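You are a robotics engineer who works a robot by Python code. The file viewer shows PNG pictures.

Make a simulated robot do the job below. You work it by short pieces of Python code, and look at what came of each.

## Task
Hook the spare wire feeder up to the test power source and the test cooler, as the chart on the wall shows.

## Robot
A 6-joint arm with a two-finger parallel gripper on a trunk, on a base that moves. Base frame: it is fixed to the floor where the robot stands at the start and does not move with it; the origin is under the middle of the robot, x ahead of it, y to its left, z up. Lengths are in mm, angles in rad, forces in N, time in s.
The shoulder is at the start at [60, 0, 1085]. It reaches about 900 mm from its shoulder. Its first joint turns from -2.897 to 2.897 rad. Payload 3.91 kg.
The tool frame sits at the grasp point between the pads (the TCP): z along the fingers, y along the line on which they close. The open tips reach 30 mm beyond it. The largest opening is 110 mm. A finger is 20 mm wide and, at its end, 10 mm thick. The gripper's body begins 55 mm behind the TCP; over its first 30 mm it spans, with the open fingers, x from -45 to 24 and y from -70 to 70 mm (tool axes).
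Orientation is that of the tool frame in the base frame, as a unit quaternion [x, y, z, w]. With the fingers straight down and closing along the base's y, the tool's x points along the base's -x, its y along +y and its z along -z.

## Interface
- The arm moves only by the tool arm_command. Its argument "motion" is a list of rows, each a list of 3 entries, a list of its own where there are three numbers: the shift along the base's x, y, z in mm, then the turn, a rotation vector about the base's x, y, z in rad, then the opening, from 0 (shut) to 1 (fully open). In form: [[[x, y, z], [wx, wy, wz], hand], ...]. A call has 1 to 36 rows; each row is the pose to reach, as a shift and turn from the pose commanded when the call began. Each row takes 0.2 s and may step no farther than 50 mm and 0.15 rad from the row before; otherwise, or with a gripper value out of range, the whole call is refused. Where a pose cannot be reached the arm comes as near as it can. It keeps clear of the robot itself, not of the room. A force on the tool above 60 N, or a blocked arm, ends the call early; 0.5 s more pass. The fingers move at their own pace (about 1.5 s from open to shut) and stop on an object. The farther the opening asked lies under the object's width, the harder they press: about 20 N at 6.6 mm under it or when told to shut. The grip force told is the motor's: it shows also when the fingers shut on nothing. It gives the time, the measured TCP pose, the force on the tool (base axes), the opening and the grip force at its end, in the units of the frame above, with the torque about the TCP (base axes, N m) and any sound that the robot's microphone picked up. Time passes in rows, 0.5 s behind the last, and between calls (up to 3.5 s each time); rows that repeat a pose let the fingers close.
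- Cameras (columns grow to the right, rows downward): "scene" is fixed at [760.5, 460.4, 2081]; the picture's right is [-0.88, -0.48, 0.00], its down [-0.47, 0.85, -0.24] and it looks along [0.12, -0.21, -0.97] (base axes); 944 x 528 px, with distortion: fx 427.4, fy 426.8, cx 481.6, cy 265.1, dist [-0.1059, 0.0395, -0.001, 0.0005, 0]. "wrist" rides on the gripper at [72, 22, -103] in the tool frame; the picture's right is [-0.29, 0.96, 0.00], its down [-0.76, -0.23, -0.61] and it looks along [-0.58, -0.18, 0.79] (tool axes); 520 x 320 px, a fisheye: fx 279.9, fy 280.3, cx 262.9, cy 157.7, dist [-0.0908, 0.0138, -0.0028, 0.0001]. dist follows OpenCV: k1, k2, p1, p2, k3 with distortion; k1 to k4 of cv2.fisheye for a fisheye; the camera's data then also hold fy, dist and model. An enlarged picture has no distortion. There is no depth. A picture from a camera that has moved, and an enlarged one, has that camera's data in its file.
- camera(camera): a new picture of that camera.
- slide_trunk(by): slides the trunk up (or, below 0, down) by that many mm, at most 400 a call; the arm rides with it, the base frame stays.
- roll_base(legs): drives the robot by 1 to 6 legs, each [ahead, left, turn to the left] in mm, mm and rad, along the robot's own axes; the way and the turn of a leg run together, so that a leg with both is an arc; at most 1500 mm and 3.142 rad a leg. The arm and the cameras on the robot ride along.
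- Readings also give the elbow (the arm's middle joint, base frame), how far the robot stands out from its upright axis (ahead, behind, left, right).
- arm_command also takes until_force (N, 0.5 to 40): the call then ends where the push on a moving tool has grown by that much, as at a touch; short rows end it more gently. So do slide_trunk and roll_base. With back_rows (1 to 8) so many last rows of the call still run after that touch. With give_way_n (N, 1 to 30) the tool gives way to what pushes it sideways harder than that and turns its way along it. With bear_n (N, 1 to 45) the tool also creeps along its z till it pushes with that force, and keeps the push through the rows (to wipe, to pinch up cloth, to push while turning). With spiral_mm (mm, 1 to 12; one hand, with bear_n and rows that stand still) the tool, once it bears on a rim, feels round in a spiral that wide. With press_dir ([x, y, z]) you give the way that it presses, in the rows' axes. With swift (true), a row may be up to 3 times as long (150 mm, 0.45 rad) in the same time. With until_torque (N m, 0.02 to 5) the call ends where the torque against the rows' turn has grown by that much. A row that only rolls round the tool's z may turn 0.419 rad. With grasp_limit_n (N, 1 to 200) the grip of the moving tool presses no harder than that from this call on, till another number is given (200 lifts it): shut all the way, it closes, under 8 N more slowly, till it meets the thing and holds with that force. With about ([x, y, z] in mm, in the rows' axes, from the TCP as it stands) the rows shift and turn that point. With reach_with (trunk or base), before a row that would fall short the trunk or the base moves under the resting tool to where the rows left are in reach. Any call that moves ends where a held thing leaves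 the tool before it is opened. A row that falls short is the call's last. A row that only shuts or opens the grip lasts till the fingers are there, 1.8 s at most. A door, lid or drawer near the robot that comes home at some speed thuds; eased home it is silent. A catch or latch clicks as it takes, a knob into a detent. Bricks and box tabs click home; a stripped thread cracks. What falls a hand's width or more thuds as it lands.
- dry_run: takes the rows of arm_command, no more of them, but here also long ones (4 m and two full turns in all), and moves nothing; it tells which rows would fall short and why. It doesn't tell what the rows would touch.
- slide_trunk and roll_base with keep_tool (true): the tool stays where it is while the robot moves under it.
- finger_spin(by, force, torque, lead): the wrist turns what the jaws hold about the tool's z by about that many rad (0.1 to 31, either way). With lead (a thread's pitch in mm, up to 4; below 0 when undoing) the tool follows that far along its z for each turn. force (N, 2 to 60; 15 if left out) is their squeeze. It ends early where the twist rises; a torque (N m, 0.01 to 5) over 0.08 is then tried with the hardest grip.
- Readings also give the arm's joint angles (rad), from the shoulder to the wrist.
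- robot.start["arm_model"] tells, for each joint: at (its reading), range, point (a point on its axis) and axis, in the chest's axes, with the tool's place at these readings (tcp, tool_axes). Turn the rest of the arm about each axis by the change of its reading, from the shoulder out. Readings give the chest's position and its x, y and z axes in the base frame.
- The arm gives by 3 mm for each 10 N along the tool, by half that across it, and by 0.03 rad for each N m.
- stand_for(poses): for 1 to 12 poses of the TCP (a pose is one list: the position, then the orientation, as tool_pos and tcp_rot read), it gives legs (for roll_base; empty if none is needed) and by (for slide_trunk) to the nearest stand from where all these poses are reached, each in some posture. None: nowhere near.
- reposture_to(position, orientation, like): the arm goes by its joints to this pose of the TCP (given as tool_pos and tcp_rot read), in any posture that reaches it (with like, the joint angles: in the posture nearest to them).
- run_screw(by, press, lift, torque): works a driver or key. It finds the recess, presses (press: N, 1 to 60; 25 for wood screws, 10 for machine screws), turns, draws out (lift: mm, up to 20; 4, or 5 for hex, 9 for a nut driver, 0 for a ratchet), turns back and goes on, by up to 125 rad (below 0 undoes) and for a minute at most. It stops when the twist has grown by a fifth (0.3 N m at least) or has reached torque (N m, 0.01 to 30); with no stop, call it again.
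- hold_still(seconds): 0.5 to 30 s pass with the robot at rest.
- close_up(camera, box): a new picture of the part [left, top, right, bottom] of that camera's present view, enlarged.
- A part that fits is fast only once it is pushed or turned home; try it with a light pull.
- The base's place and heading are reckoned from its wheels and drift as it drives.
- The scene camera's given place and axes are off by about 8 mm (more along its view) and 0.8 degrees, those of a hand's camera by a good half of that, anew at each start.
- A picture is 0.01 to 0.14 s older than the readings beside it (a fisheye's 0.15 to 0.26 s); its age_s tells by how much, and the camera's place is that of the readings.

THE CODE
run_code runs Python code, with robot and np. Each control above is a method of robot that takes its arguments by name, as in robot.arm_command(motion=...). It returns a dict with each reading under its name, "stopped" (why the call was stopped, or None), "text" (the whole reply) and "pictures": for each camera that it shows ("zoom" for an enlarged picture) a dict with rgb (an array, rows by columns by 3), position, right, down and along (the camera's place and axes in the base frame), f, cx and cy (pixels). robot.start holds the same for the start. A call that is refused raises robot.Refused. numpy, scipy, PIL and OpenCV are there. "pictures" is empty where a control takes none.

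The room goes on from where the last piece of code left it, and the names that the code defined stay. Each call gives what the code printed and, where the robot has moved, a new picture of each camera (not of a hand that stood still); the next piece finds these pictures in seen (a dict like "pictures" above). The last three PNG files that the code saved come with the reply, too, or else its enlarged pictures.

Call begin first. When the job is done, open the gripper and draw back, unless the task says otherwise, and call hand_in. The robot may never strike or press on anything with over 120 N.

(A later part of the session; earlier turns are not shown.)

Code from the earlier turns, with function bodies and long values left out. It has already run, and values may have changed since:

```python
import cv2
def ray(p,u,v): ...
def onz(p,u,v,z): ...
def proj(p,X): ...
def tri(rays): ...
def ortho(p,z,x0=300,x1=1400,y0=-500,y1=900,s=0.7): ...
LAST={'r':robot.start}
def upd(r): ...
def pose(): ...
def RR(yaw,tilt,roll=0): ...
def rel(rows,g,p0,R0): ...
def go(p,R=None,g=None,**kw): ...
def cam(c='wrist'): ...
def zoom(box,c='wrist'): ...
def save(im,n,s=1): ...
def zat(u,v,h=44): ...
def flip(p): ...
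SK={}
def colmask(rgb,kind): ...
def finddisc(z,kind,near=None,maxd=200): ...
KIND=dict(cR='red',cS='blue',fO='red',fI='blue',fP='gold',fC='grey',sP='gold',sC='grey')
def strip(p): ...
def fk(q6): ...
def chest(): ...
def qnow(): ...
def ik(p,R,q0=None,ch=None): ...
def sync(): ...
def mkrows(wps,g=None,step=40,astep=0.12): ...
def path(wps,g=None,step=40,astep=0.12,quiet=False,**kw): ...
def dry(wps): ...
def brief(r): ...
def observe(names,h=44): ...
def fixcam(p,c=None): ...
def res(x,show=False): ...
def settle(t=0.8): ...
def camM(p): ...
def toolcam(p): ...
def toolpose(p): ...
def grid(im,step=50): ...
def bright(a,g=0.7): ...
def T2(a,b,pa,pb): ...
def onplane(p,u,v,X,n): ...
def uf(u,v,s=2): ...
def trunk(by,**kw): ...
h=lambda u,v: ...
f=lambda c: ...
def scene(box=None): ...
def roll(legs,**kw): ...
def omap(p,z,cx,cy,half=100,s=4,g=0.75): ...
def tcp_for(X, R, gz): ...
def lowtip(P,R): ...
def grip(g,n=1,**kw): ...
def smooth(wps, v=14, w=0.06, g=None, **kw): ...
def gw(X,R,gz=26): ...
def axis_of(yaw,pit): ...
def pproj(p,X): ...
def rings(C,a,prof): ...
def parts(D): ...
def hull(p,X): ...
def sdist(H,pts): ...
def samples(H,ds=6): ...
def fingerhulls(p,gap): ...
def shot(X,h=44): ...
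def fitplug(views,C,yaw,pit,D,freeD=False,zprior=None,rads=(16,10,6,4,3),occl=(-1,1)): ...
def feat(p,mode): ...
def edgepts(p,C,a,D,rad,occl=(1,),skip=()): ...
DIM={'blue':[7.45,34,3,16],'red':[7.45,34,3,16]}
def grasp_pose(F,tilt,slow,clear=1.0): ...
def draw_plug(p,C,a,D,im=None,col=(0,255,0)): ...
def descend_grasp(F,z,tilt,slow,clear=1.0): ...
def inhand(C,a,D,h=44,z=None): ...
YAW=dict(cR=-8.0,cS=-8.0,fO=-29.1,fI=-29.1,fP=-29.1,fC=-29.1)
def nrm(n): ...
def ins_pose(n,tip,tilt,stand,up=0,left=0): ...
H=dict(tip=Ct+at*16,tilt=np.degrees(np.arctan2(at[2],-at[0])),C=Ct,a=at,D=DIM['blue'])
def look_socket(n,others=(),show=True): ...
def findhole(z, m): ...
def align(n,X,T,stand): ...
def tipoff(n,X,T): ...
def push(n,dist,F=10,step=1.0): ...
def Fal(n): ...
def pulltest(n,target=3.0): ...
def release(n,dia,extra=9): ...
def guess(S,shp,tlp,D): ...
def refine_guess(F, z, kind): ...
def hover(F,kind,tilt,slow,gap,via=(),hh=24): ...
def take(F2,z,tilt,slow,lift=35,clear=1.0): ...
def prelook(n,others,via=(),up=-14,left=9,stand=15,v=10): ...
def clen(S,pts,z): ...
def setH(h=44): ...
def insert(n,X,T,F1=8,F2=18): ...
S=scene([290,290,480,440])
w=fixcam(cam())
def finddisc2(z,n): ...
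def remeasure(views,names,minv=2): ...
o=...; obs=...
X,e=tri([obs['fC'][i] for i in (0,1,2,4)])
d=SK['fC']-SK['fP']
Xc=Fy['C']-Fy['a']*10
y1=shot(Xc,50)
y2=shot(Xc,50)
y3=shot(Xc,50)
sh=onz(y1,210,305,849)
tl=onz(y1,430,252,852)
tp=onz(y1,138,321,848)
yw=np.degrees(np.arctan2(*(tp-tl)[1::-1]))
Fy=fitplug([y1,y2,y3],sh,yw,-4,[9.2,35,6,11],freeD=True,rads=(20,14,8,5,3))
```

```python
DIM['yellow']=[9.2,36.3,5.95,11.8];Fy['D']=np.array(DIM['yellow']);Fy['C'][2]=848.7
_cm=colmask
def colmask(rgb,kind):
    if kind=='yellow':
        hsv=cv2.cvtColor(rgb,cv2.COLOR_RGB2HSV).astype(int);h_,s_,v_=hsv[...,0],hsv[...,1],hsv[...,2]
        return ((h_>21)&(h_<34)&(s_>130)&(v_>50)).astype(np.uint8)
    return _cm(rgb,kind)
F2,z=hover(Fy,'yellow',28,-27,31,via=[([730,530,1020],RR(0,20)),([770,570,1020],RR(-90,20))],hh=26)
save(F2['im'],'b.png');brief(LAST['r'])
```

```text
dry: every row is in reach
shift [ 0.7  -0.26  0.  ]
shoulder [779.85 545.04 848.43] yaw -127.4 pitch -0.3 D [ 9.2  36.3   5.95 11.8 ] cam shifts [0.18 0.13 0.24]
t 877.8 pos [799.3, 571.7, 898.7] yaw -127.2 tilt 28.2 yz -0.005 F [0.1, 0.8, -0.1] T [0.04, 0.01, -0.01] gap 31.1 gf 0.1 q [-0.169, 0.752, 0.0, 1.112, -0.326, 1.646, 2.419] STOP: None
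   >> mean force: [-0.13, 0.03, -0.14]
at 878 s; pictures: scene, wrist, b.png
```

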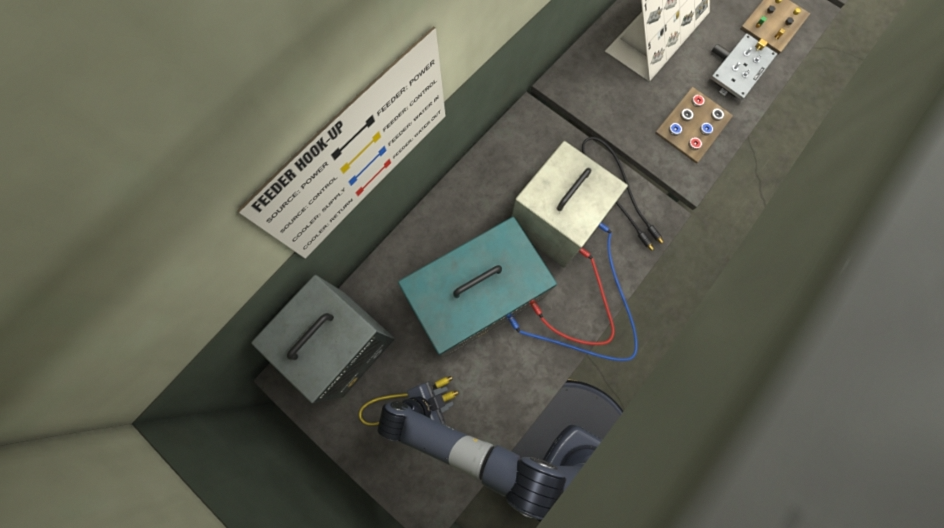

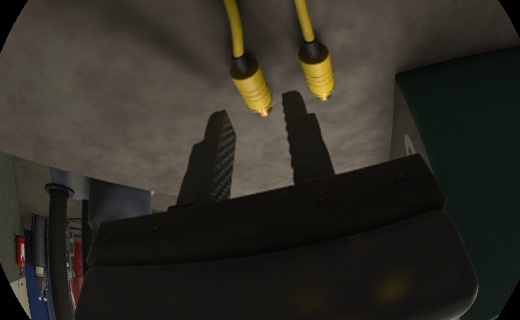

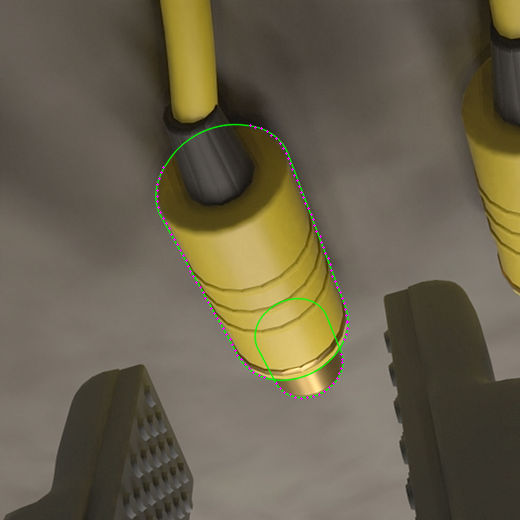

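```python
take(F2,z,28,-27,lift=30)
ims=[]
for w_ in [([775,565,908],RR(-100,28)),([760,545,910],RR(-72,28))]:
    if dry([w_]): smooth([w_],6,0.04,quiet=True);settle(0.6)
    S=scene([340,320,560,510]);ims.append(S['rgb'][:,150:800])
save(np.hstack(ims),'b.png')
```

```text
t 881.2 pos [798.9, 572.7, 873.0] yaw -127.6 tilt 27.9 yz 0.003 F [0.6, -0.7, -0.6] T [-0.01, 0.02, 0.05] gap 31.1 gf 0.1 q [-0.173, 0.777, 0.0, 1.15, -0.328, 1.583, 2.454] STOP: None
shoulder [778.37 544.46 848.83] yaw -127.2 pitch 0.3 D [ 9.2  36.3   5.95 11.8 ] cam shifts [ 0.37  0.25 -0.17]
before closing [-18.14  -0.17  37.94] tip [-28.6   -0.07  43.42] tilt 27.7
t 882.9 pos [799.2, 572.2, 872.9] yaw -127.7 tilt 28.1 yz 0.003 F [1.0, 0.5, -0.6] T [0.01, 0.03, 0.0] gap 16.9 gf 19.6 q [-0.173, 0.778, 0.0, 1.15, -0.328, 1.581, 2.454] STOP: None
   >> mean force: [0.32, 0.1, 0.2]
shoulder [778.06 546.4  879.27] yaw -128.3 pitch 0.0 D [ 9.2  36.3   5.95 11.8 ] cam shifts [0.1  0.08 0.04]
in hand: shoulder [-18.87  -0.7   37.58] tip [-29.3   -0.82  43.11] tilt 27.9 side -0.6
dry: every row is in reach
dry: every row is in reach
at 894 s; pictures: scene, wrist, a.png, b.png
```

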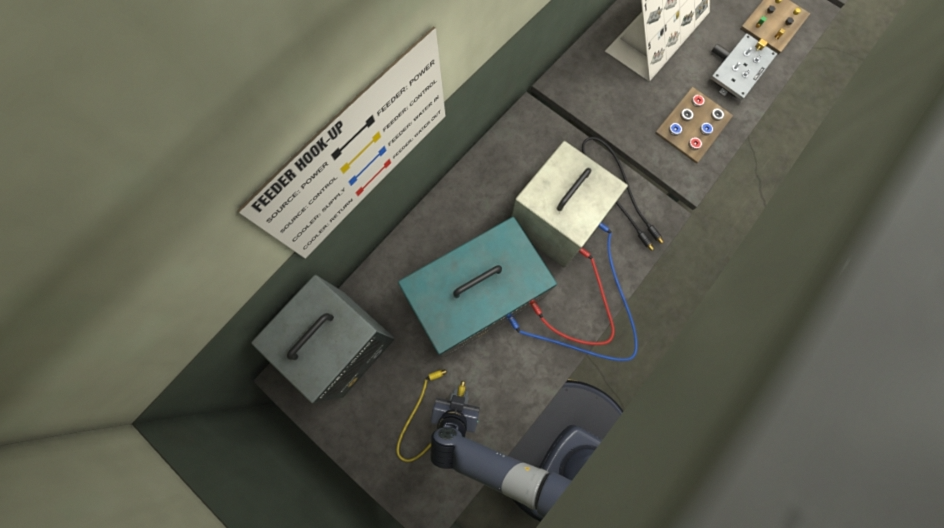

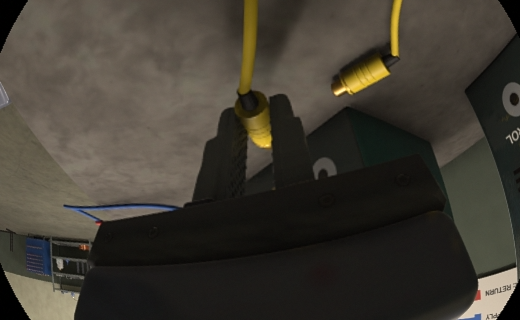

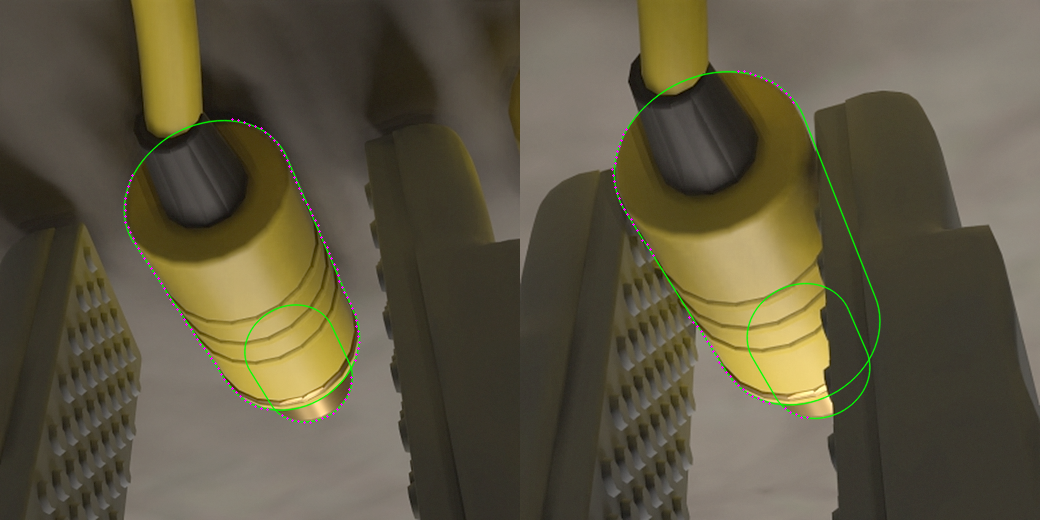

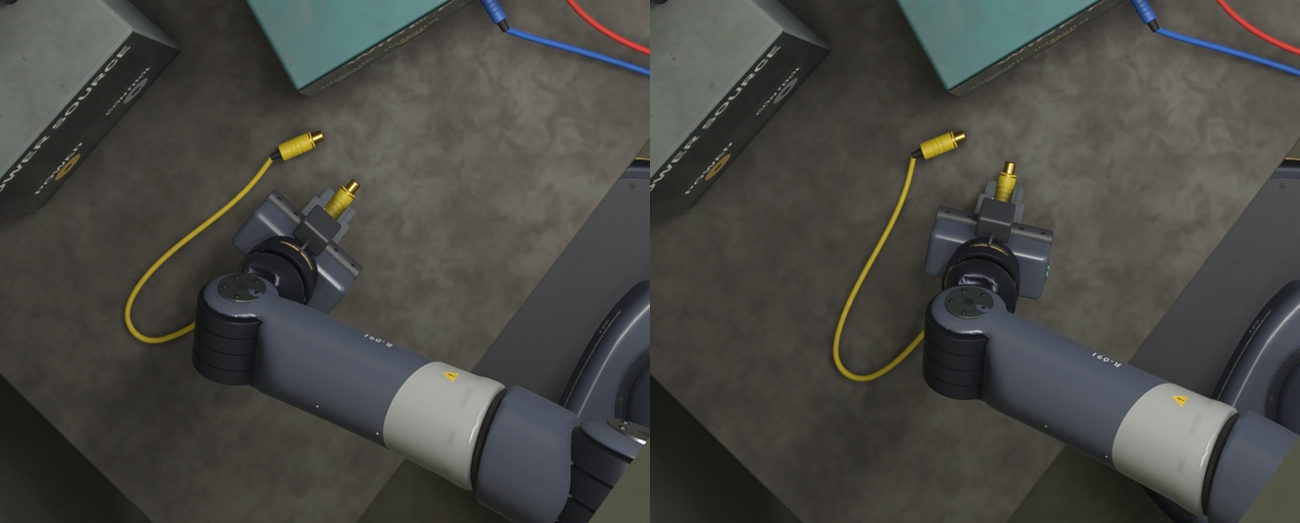

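```python
ims=[]
for w_ in [([750,530,912],RR(-48,28)),([755,500,914],RR(-29,28))]:
    if dry([w_]): smooth([w_],6,0.04,quiet=True);settle(0.6)
    S=scene([340,320,560,510]);ims.append(S['rgb'][:,150:800])
save(np.hstack(ims),'b.png')
```

```text
dry: every row is in reach
dry: every row is in reach
at 902 s; pictures: scene, wrist, b.png
```

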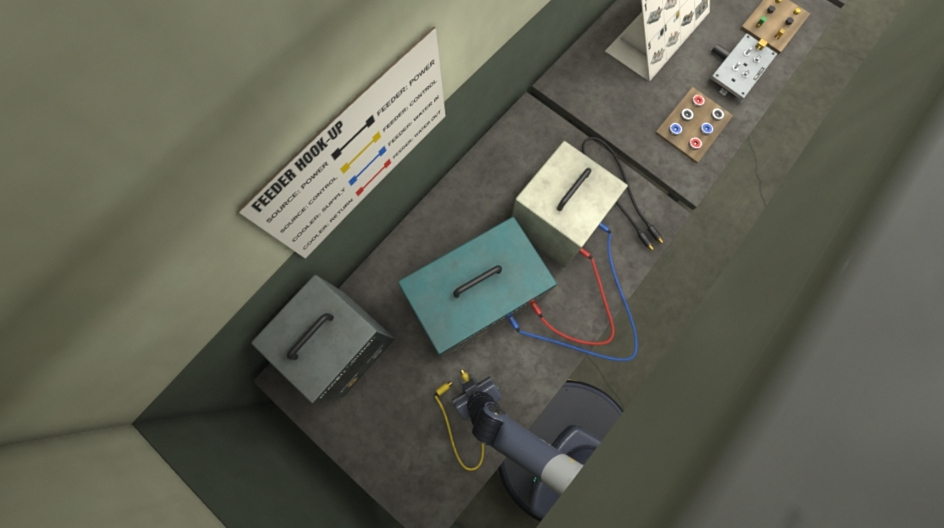

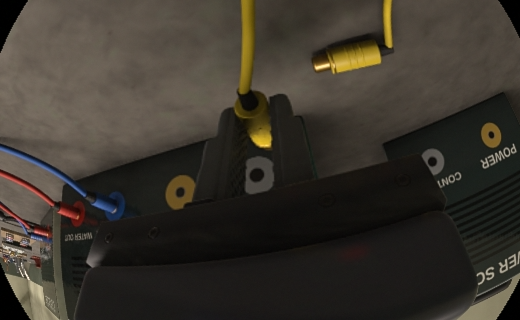

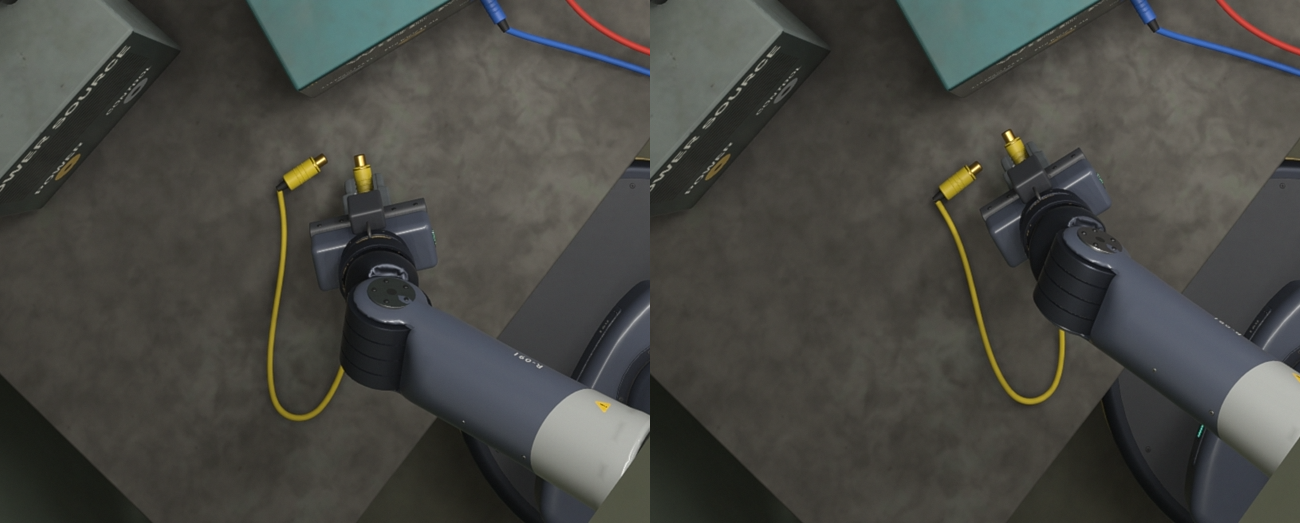

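```python
H['tip']=np.array([-29.1,-0.55,43.3])
def prelook(n,others,via=(),up=-14,left=9,stand=15,v=10,far=50):
    wp=list(via)+[ins_pose(n,H['tip'],H['tilt'],far,5,left),ins_pose(n,H['tip'],H['tilt'],stand,up,left)]
    if not dry(wp+[ins_pose(n,H['tip'],H['tilt'],-18)]): return None,None
    r=smooth(wp,v,0.06);settle()
    o,T,im=look_socket(n,others)
    Ct,at,Fh,zh=inhand(H['C'],H['a'],H['D']);print('tip change',Ct+at*H['D'][3]-H['tip'])
    save(np.hstack([im,Fh['im']]),'a.png');return o,T
o,T=prelook('fC',('fP',),left=14,stand=17,up=-12,v=6,far=40)
```

```text
dry: every row is in reach
t 904.3 pos [781.3, 475.9, 900.8] yaw -29.1 tilt 28.1 yz 0.000 F [-0.2, 0.1, -0.5] T [-0.01, 0.06, 0.0] gap 16.9 gf 19.9 q [0.094, 0.34, 0.0, 1.735, -0.323, 0.635, 0.63] STOP: None
fC seen - stored: left -0.14 up 0.48
fP seen - stored: left -0.22 up 0.34
tool by camera - cmd [0.17 1.04 0.81] [-0.13 -0.12 -0.03] meas-cmd [ 0.61  1.32 -1.32]
shoulder [811.52 457.64 878.15] yaw -29.6 pitch 1.3 D [ 9.2  36.3   5.95 11.8 ] cam shifts [0.05 0.13 0.05]
in hand: shoulder [-19.76  -0.92  38.65] tip [-30.29  -1.03  43.96] tilt 26.8 side -0.5
tip change [-1.19 -0.48  0.66]
at 905 s; pictures: scene, wrist, a.png
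```

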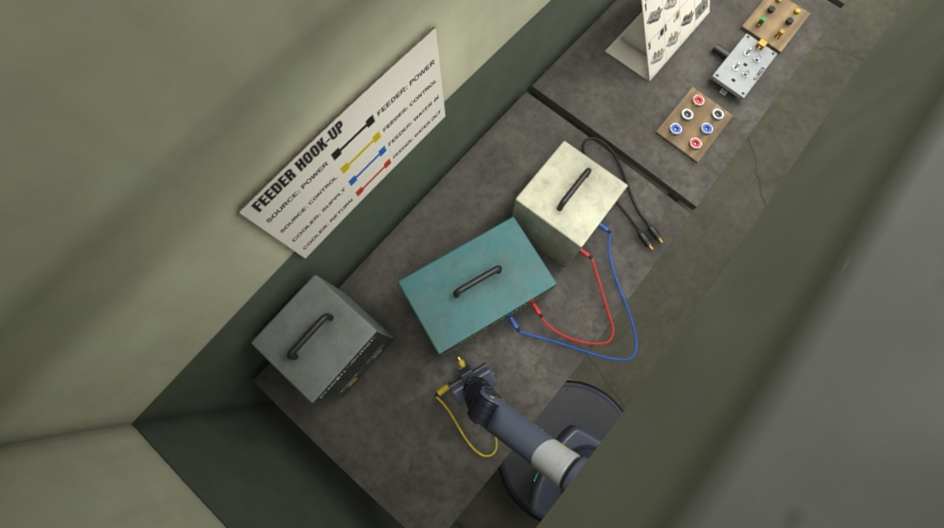

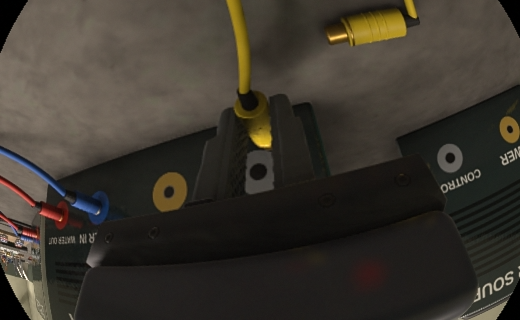

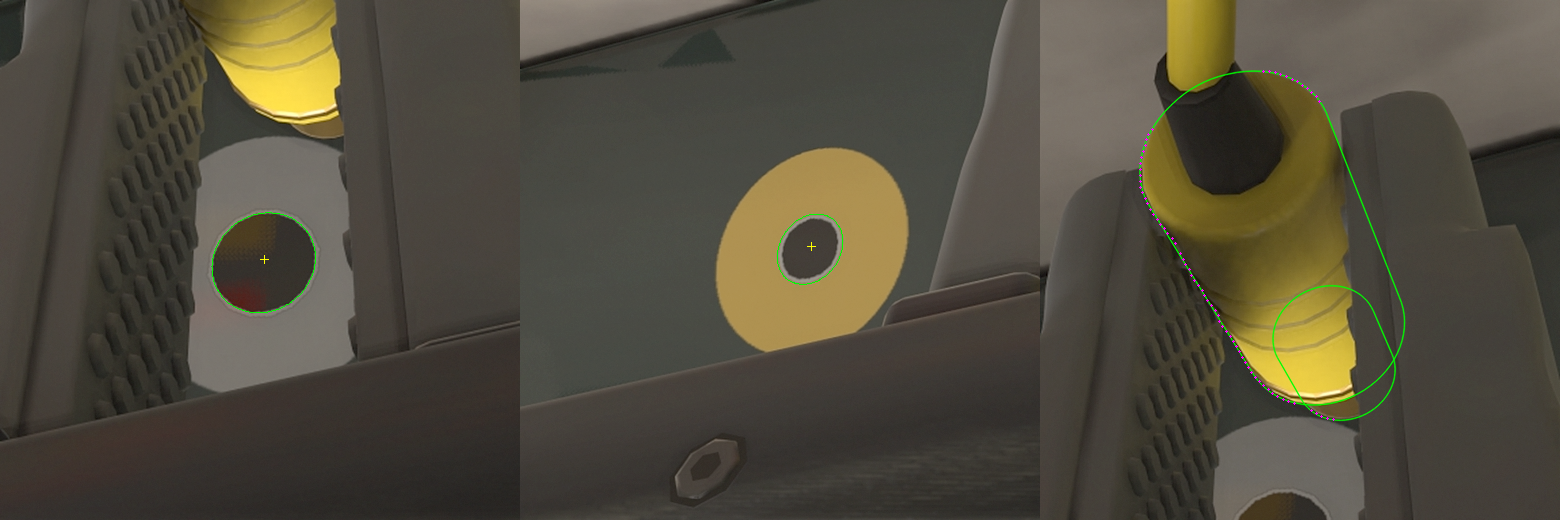

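```python
H['tip']=np.array([-29.5,-0.65,43.6]);H['tilt']=27.5
ok,d=insert('fC',o['fC'],T);print(ok)
```

```text
t 911.5 pos [794.5, 450.1, 914.0] yaw -29.3 tilt 27.4 yz -0.002 F [-1.3, 0.4, -0.1] T [0.03, 0.04, -0.07] gap 16.9 gf 19.9 q [0.154, 0.37, 0.0, 1.651, -0.258, 0.684, 0.515] STOP: stopped in row 19: the force on the tool changed by as much as was asked; the commanded pose now lies on the row's line, as far along as the tool got
   >> stopped in row 19: the force on the tool changed by as much as was asked; the commanded pose now lies on the row's line, as far along as the tool got
went 9.8 of 16.8; force along -1.3 left -0.3 up -0.1
tip depth, left, up [ 7.21  0.37 -1.22]
t 915.7 pos [800.4, 447.5, 914.7] yaw -29.0 tilt 26.6 yz -0.003 F [-11.0, 6.7, -1.4] T [0.18, 0.24, 0.03] gap 16.9 gf 20.0 q [0.162, 0.387, 0.0, 1.623, -0.236, 0.707, 0.487] STOP: None
   >> heard: snap
went 6.3 of 9.6; force along -12.9 left 0.5 up -1.4
tip depth, left, up [13.31  0.06 -1.89]
True
at 916 s; pictures: scene, wrist, a.png
```

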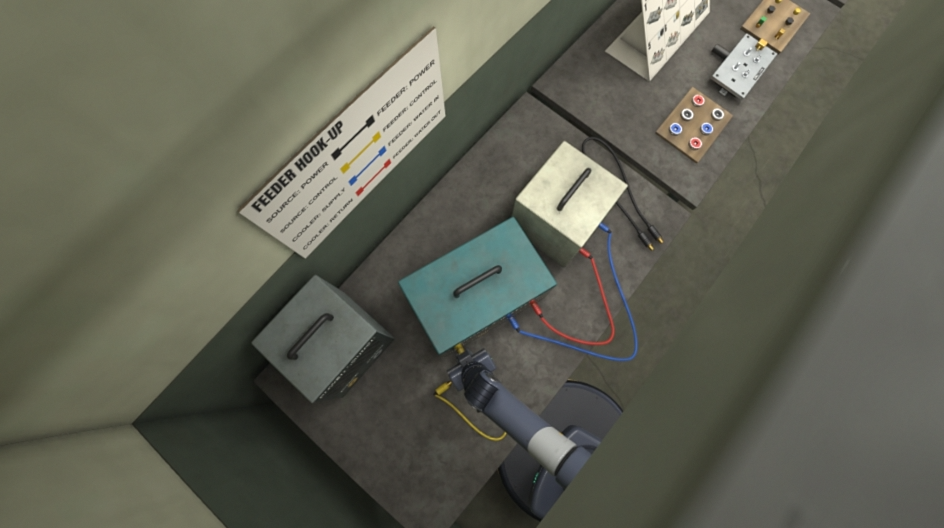

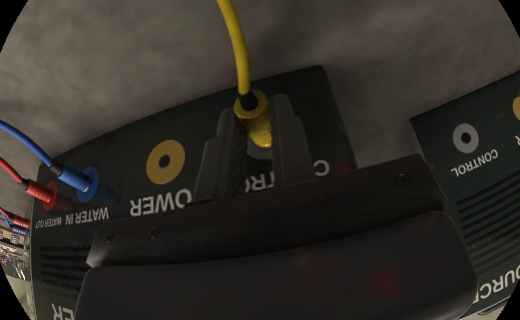

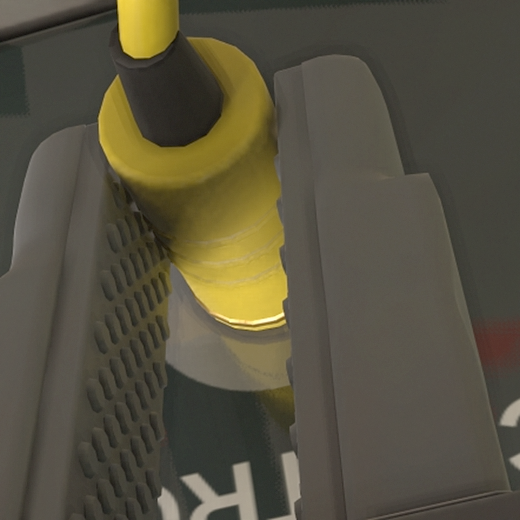

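```python
pulltest('fC');release('fC',18)
go([690,440,1060],RR(-35,25),g=0.3,quiet=True);settle()
S=scene([390,330,530,470]);save(grid(bright(S['rgb'])),'a.png')
```

```text
pull (force, place) [(-12.0, -32.4), (-6.4, -32.5), (-1.6, -32.6), (0.1, -32.6), (2.5, -32.6)] [ 2.48 -0.3  -1.95]
t 922.9 pos [799.9, 447.6, 914.6] yaw -29.1 tilt 27.4 yz -0.001 F [0.4, 0.6, 0.4] T [0.03, 0.02, 0.02] gap 26.8 gf 0.1 q [0.159, 0.379, 0.0, 1.637, -0.251, 0.688, 0.504] STOP: None
   >> mean force: [0.52, -0.4, -0.61]
at 928 s; pictures: scene, wrist, a.png
```

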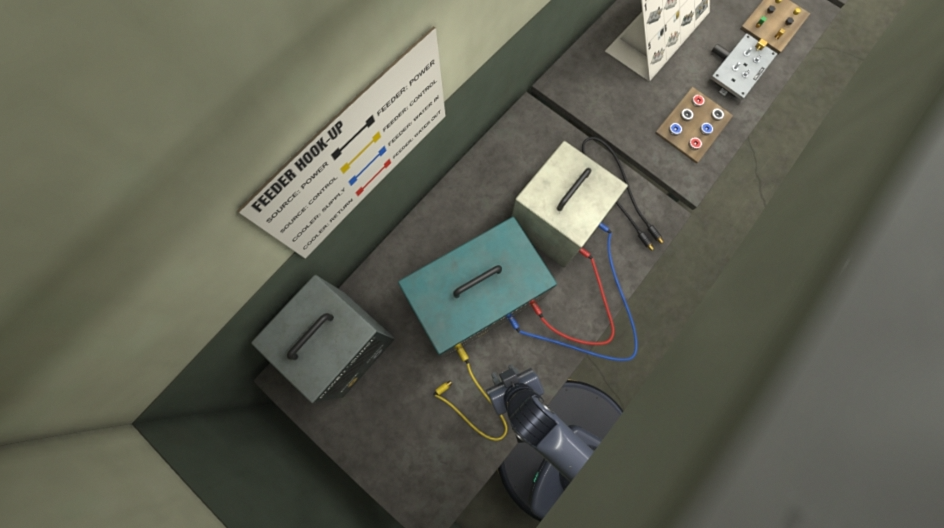

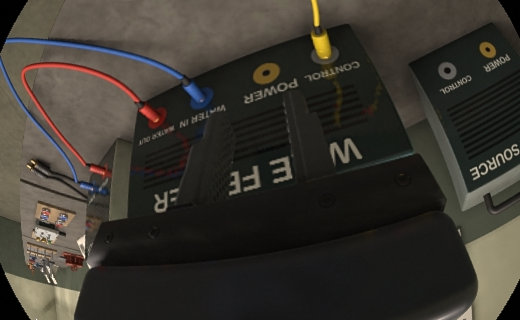

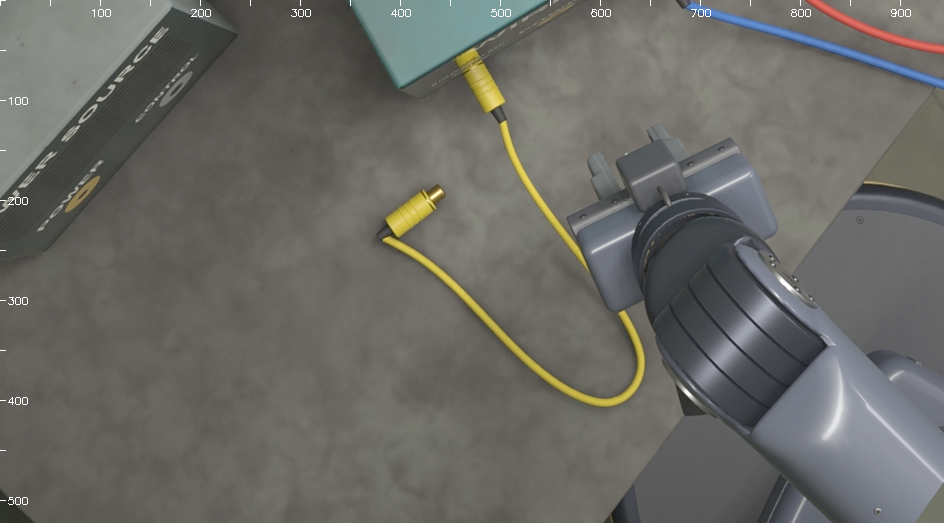

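```python
Fo=guess(S,(428,199),(379,237),DIM['yellow']);Fo['C'][2]=848.7;print(Fo)
F2,z=hover(Fo,'yellow',28,-25,29,via=[([760,560,1040],RR(-80,22))],hh=26)
save(F2['im'],'b.png')
if abs(F2['yaw']-Fo['yaw'])<8 and np.linalg.norm(F2['C']-Fo['C'])<10 and abs(F2['pit'])<6: take(F2,z,28,-25)
```

```text
{'C': array([806.78, 533.38, 848.7 ]), 'yaw': -112.78775334568553, 'pit': 0.0, 'a': array([-0.39, -0.92,  0.  ]), 'D': array([ 9.2 , 36.3 ,  5.95, 11.8 ])}
dry: every row is in reach
shift [-0.26 -1.61  0.  ]
shoulder [806.88 531.99 848.62] yaw -114.2 pitch -4.2 D [ 9.2  36.3   5.95 11.8 ] cam shifts [0.16 0.06 0.1 ]
t 935.9 pos [817.7, 560.1, 872.4] yaw -114.1 tilt 28.3 yz 0.000 F [0.5, -0.1, -0.5] T [-0.02, -0.01, -0.02] gap 28.8 gf 0.0 q [-0.169, 0.782, 0.0, 1.145, -0.407, 1.508, 2.243] STOP: None
shoulder [807.6  530.7  848.78] yaw -114.1 pitch -4.0 D [ 9.2  36.3   5.95 11.8 ] cam shifts [0.35 0.09 0.03]
before closing [-14.68  -0.    34.33] tip [-24.65   0.    40.63] tilt 32.3
t 937.8 pos [817.7, 560.2, 872.9] yaw -114.0 tilt 28.4 yz 0.000 F [0.0, -0.1, 1.0] T [0.02, 0.02, -0.02] gap 16.7 gf 19.5 q [-0.171, 0.782, 0.0, 1.145, -0.407, 1.511, 2.243] STOP: None
   >> mean force: [-0.27, -0.09, -0.11]
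shoulder [804.92 531.42 883.  ] yaw -113.9 pitch -3.5 D [ 9.2  36.3   5.95 11.8 ] cam shifts [0.12 0.04 0.05]
in hand: shoulder [-15.28  -0.34  35.91] tip [-25.29  -0.3   42.14] tilt 31.9 side 0.2
at 940 s; pictures: scene, wrist, b.png, a.png
```

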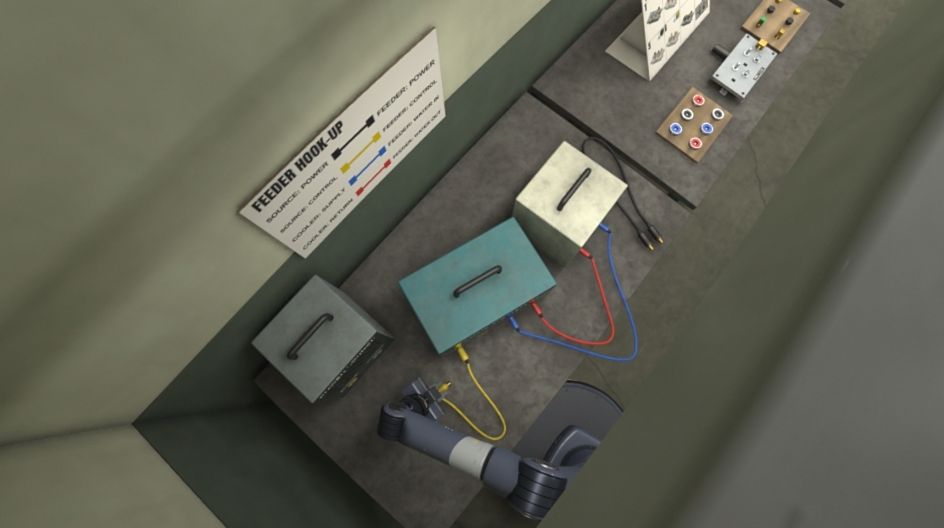

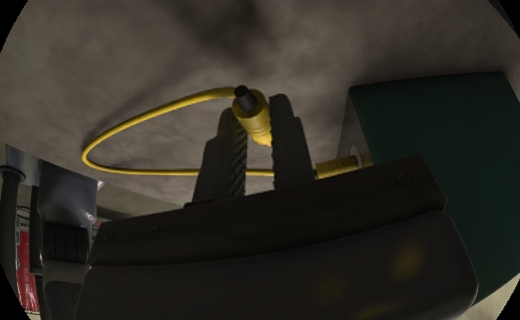

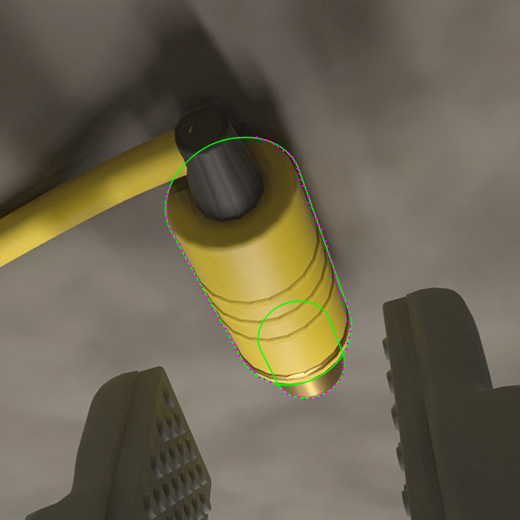

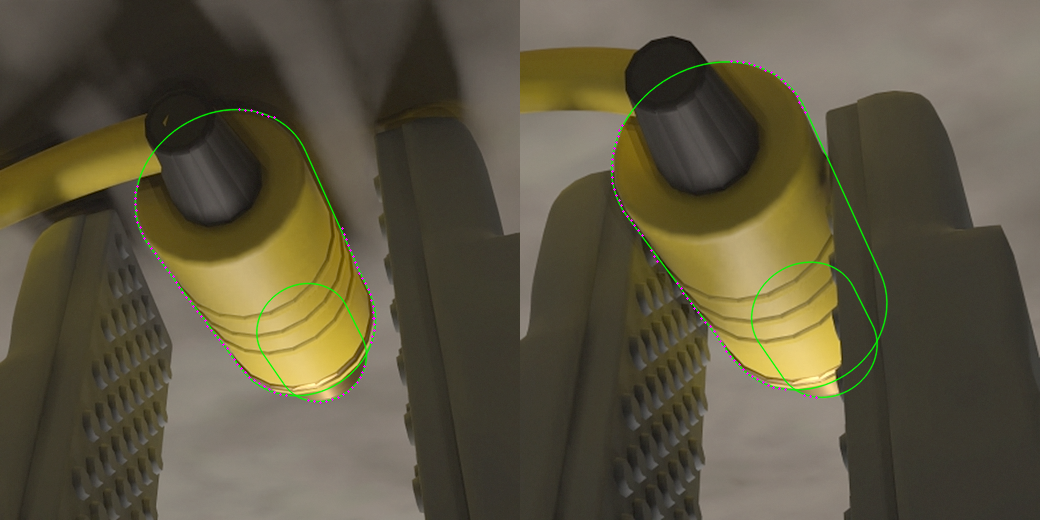

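```python
o,T=prelook('sC',('sP',),via=[([850,590,925],RR(-60,30)),([900,595,925],RR(-20,31))],left=14,stand=17,up=-12,v=8,far=45)
```

```text
dry: every row is in reach
t 950.6 pos [957.0, 582.0, 899.3] yaw -10.0 tilt 31.5 yz 0.003 F [0.6, -0.4, -0.8] T [0.03, 0.07, 0.0] gap 16.7 gf 20.2 q [-0.082, 0.723, 0.0, 1.18, -0.197, 0.712, 0.367] STOP: None
sC seen - stored: left 0.11 up -0.53
sP seen - stored: left -0.07 up -0.59
tool by camera - cmd [ 0.46 -0.08 -0.86] [ 0.35  0.3  -0.19] meas-cmd [1.5  0.11 0.32]
shoulder [988.11 575.34 875.48] yaw -10.3 pitch 0.4 D [ 9.2  36.3   5.95 11.8 ] cam shifts [0.01 0.1  0.05]
in hand: shoulder [-15.91  -0.74  36.92] tip [-26.01  -0.79  43.02] tilt 31.2 side -0.2
tip change [-0.72 -0.49  0.88]
at 951 s; pictures: scene, wrist, a.png
```

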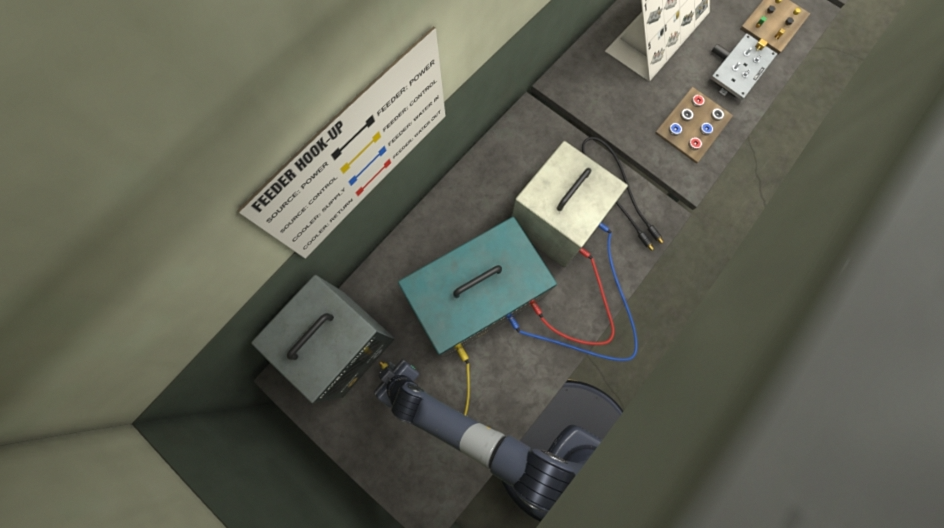

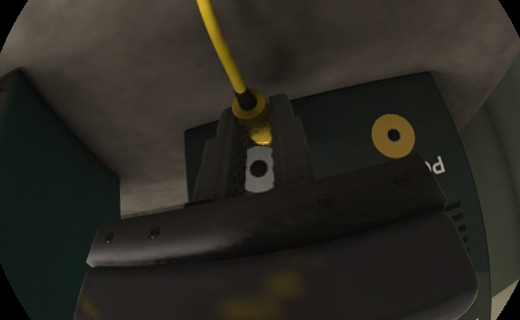

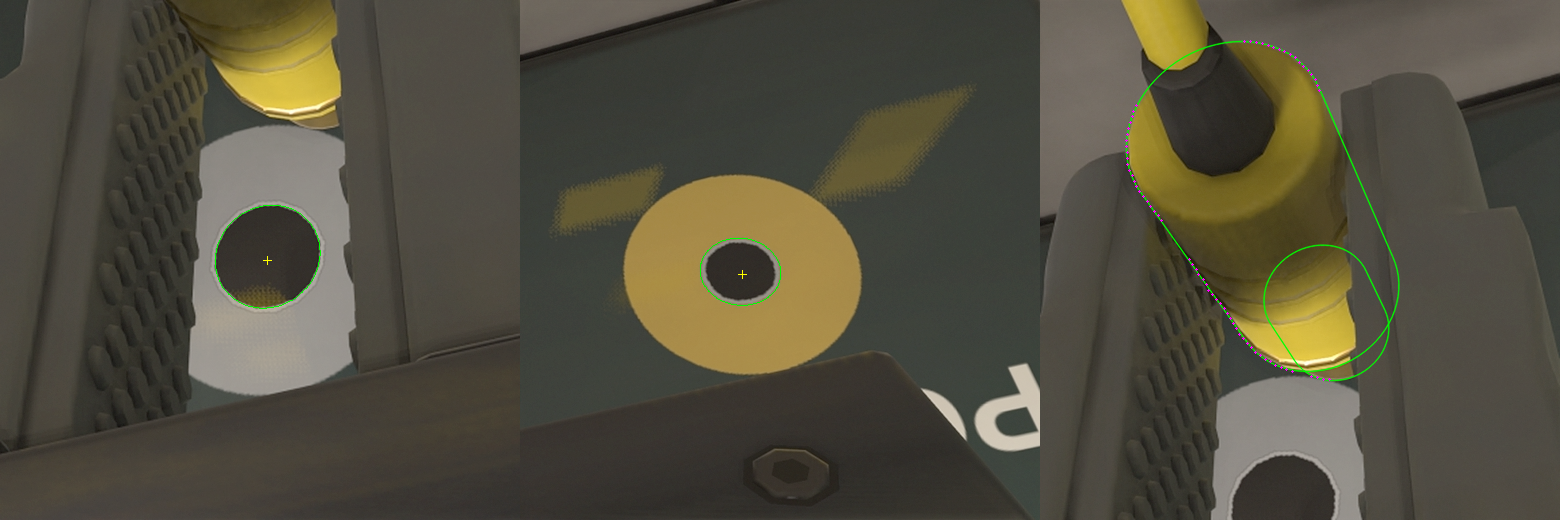

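```python
H['tip']=np.array([-25.3,-0.5,42.0]);H['tilt']=31.7
ok,d=insert('sC',o['sC'],T);print(ok)
if ok:
    pulltest('sC');release('sC',18)
    go([760,600,1120],RR(-10,25),g=0.4,quiet=True)
```

```text
t 957.6 pos [977.5, 563.6, 911.5] yaw -9.5 tilt 31.3 yz -0.001 F [-2.1, 0.3, -1.4] T [-0.02, 0.06, 0.05] gap 16.7 gf 20.0 q [-0.045, 0.761, 0.0, 1.07, -0.155, 0.777, 0.29] STOP: stopped in row 18: the force on the tool changed by as much as was asked; the commanded pose now lies on the row's line, as far along as the tool got
   >> stopped in row 18: the force on the tool changed by as much as was asked; the commanded pose now lies on the row's line, as far along as the tool got
went 11.5 of 16.8; force along -2.1 left -0.1 up -1.4
tip depth, left, up [ 8.67  0.59 -0.46]
t 961.2 pos [980.0, 562.4, 912.9] yaw -9.6 tilt 31.2 yz -0.003 F [-15.9, 2.0, 0.1] T [0.08, 0.39, -0.04] gap 16.7 gf 20.4 q [-0.045, 0.773, 0.0, 1.051, -0.155, 0.791, 0.288] STOP: None
went 2.8 of 8.1; force along -16.0 left -0.8 up 0.1
tip depth, left, up [ 9.88 -0.44  0.44]
False
at 962 s; pictures: scene, wrist, a.png
```

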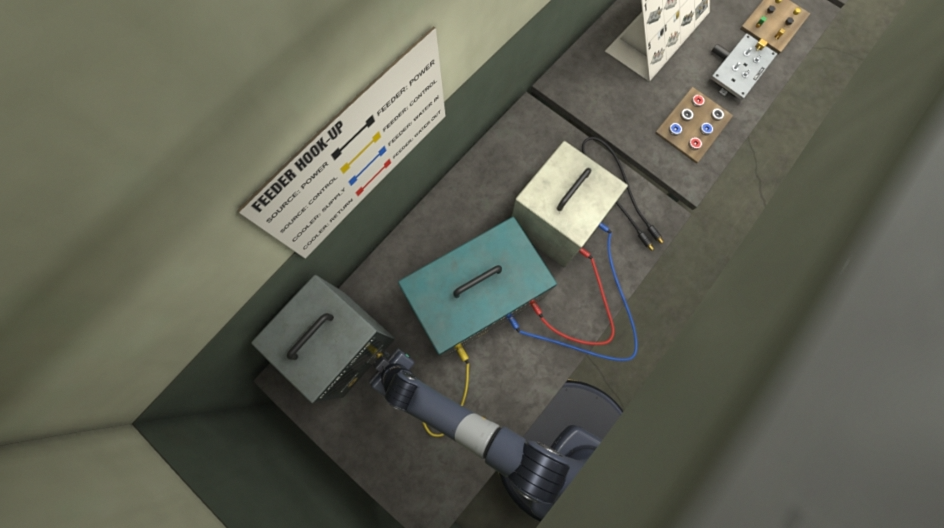

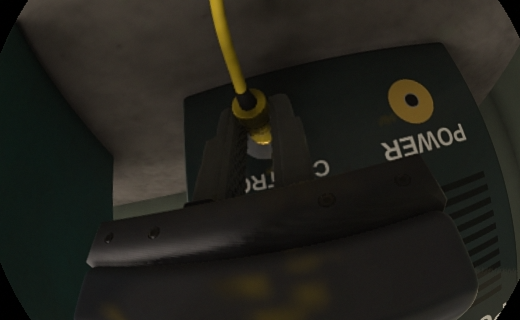

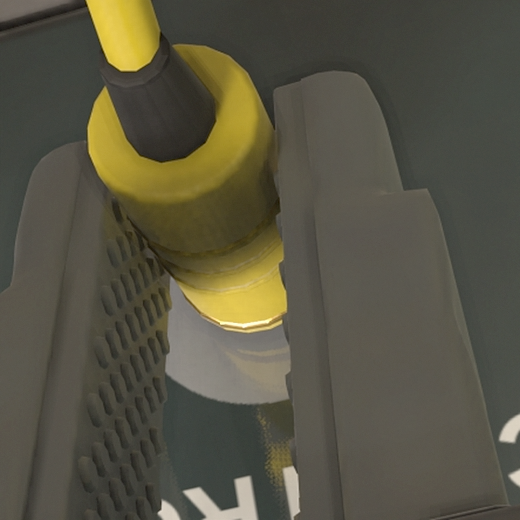

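```python
r=push('sC',3,9,0.4);settle(0.6);z=shot(SK['sC'],50);print(tipoff('sC',o['sC'],z['tool']),Fal('sC'));save(bright(z['rgb']),'a.png')
```

```text
t 963.6 pos [982.4, 563.6, 911.4] yaw -9.7 tilt 31.2 yz -0.006 F [-13.0, 1.3, -0.8] T [0.08, 0.29, -0.08] gap 16.7 gf 20.2 q [-0.045, 0.782, 0.0, 1.037, -0.157, 0.792, 0.288] STOP: None
   >> heard: snap
went 2.2 of 3.0; force along -13.0 left -1.0 up -0.8
[13.86  0.69  1.58] [-13.08  -0.95  -0.51]
at 965 s; pictures: scene, wrist, a.png
```

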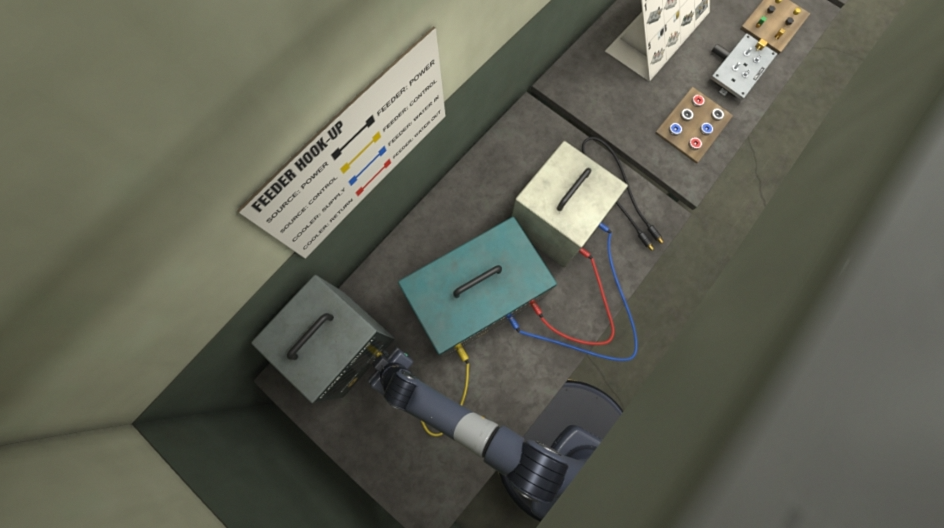

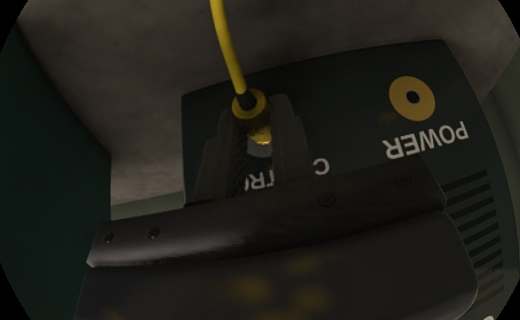

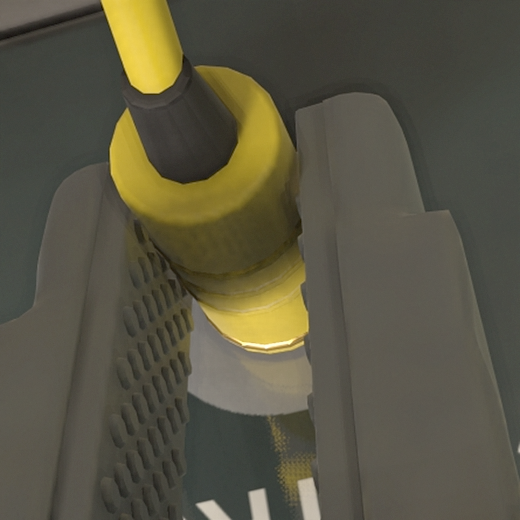

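```python
pulltest('sC');release('sC',18)
go([720,560,1150],RR(-10,25),g=0.4,quiet=True)
DIM['black']=[11,46.5,4.4,15.8]
FA=dict(C=np.array([468.75,-160.46,850.5]),yaw=157.6,pit=-6.5,D=np.array(DIM['black']));FA['a']=axis_of(157.6,-6.5)
for t in (22,28):
  Pg,Rg=grasp_pose(FA,t,-32)
  for b in ((120,200,950,0),(120,200,1100,0),(100,100,1100,0),(120,280,1100,0)):
    q,e,pts=ik(Pg,Rg,[0.8,0.8,1,0,1.6,2.7],b);print(t,b,q,round(e,3),'elbow',pts[2],'wrist',pts[4])
S=scene([560,120,700,270]);save(grid(bright(S['rgb'])),'a.png')
```

```text
pull (force, place) [(-13.2, -31.0), (-9.9, -31.0), (-3.0, -31.1), (2.2, -31.2), (4.1, -31.2)] [ 4.14 -1.24 -3.61]
t 971.6 pos [984.0, 563.5, 912.7] yaw -9.6 tilt 31.9 yz -0.002 F [0.4, 0.5, 0.1] T [0.04, -0.02, 0.03] gap 26.9 gf 0.1 q [-0.045, 0.773, 0.0, 1.051, -0.161, 0.777, 0.291] STOP: None
   >> mean force: [0.11, 0.02, -1.24]
22 (120, 200, 950, 0) [ 0.8   0.86  1.07 -0.15  1.56  2.76] 0.0 elbow [ 359.27   14.9  1209.31] wrist [ 571.17 -202.63 1062.33]
22 (120, 200, 1100, 0) [ 0.8   1.11  1.12 -0.16  1.28  2.81] 0.0 elbow [ 397.4   -24.26 1289.96] wrist [ 571.17 -202.63 1062.33]
22 (100, 100, 1100, 0) [ 0.63  1.01  1.34 -0.1   1.17  2.96] 0.0 elbow [ 395.1   -73.51 1319.54] wrist [ 571.17 -202.62 1062.34]
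22 (120, 280, 1100, 0) [ 0.89  1.25  0.8  -0.18  1.44  2.7 ] 0.0 elbow [ 391.59   18.45 1243.16] wrist [ 571.17 -202.64 1062.33]
28 (120, 200, 950, 0) [ 0.78  0.93  0.97 -0.18  1.69  2.77] 0.0 elbow [ 374.12    5.76 1191.29] wrist [ 592.19 -211.3  1052.89]
28 (120, 200, 1100, 0) [ 0.78  1.17  1.01 -0.18  1.42  2.82] 0.0 elbow [ 408.97  -28.94 1269.68] wrist [ 592.19 -211.29 1052.89]
28 (100, 100, 1100, 0) [ 0.62  1.07  1.24 -0.11  1.31  2.97] 0.0 elbow [ 407.09  -78.42 1301.7 ] wrist [ 592.19 -211.29 1052.89]
28 (120, 280, 1100, 0) [ 0.87  1.33  0.66 -0.22  1.59  2.71] 0.0 elbow [ 402.44   14.41 1216.82] wrist [ 592.19 -211.3  1052.89]
at 977 s; pictures: scene, wrist, a.png
```

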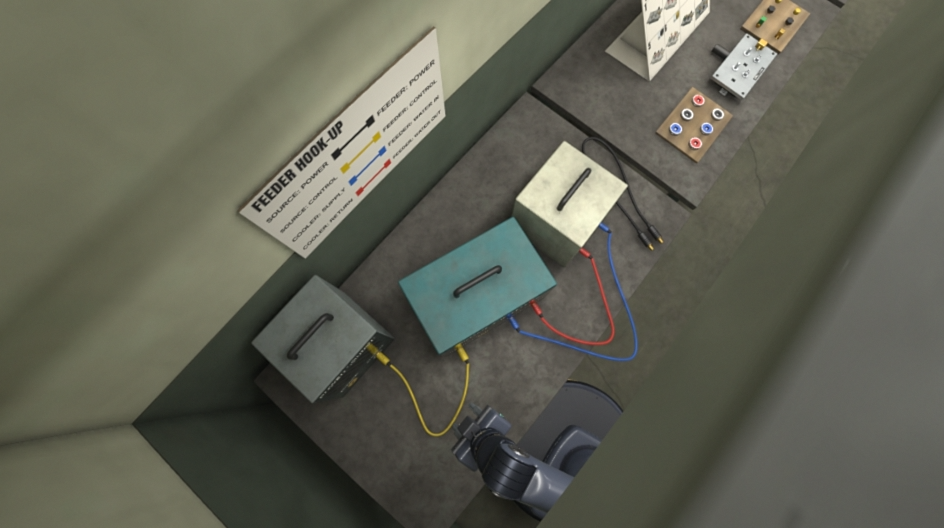

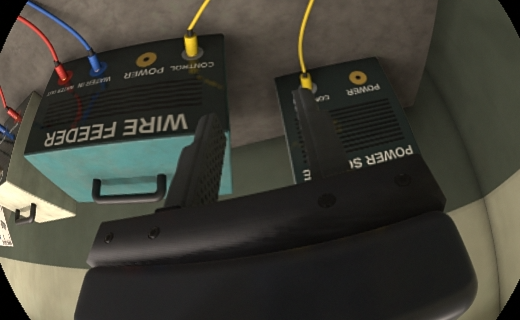

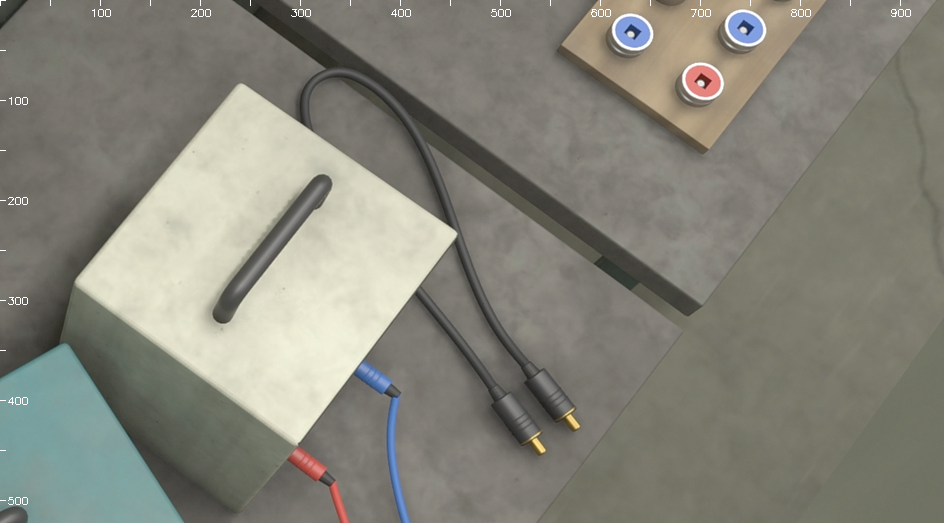

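```python
trunk(215)
roll([[-130,0,0],[0,-425,0],[15,0,0]])
Xc=FA['C']-FA['a']*15
wp=[([520,-60,1150],RR(-60,10)),([490,-150,950],RR(-105,-5))]
if dry(wp):
    path(wp,g=0.8);settle();k1=shot(Xc,55)
wp=[([500,-150,1000],RR(-150,10)),([500,-170,990],RR(-202,22))]
if dry(wp):
    path(wp,g=0.33);settle();k2=shot(Xc,45)
save(np.hstack([draw_plug(p,FA['C'],FA['a'],FA['D']) for p in (k1,k2)]),'a.png')
```

```text
t 981.2 pos [719.7, 559.9, 1365.9] yaw -9.7 tilt 25.5 yz -0.005 F [-0.6, 0.4, 0.5] T [-0.02, -0.01, 0.02] gap 43.7 gf 0.1 q [-0.059, 0.014, 0.0, 1.309, -0.103, 1.384, 0.223] STOP: None
   >> mean force: [-0.04, -0.07, -0.15]
trunk left [-574.0, 16.0] chest [265.0, 560.4, 1131.5]
t 985.2 pos [602.5, 132.9, 1365.4] yaw -9.9 tilt 25.7 yz -0.004 F [0.2, -0.6, -0.6] T [0.01, 0.0, 0.0] gap 43.7 gf 0.1 q [-0.059, 0.012, 0.0, 1.309, -0.103, 1.384, 0.223] STOP: None
base [147.8, 136.8, -0.007] chest [146.9, 134.1, 1131.7] tcp [603.0, 132.8, 1365.2]
dry: every row is in reach
t 989.7 pos [488.3, -148.7, 950.0] yaw -104.9 tilt 4.8 yz -0.001 F [-0.1, 0.6, 0.7] T [-0.01, -0.02, 0.01] gap 88.4 gf 0.0 q [0.819, 0.702, 0.0, 1.735, 0.108, 0.752, 0.925] STOP: None
dry: every row is in reach
t 994.5 pos [499.9, -167.0, 989.7] yaw 157.8 tilt 22.1 yz -0.000 F [-0.3, -0.1, -0.6] T [-0.04, -0.04, -0.01] gap 35.9 gf 0.1 q [0.733, 0.799, 0.0, 1.417, -0.134, 1.29, 2.85] STOP: None
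at 995 s; pictures: scene, wrist, a.png
```

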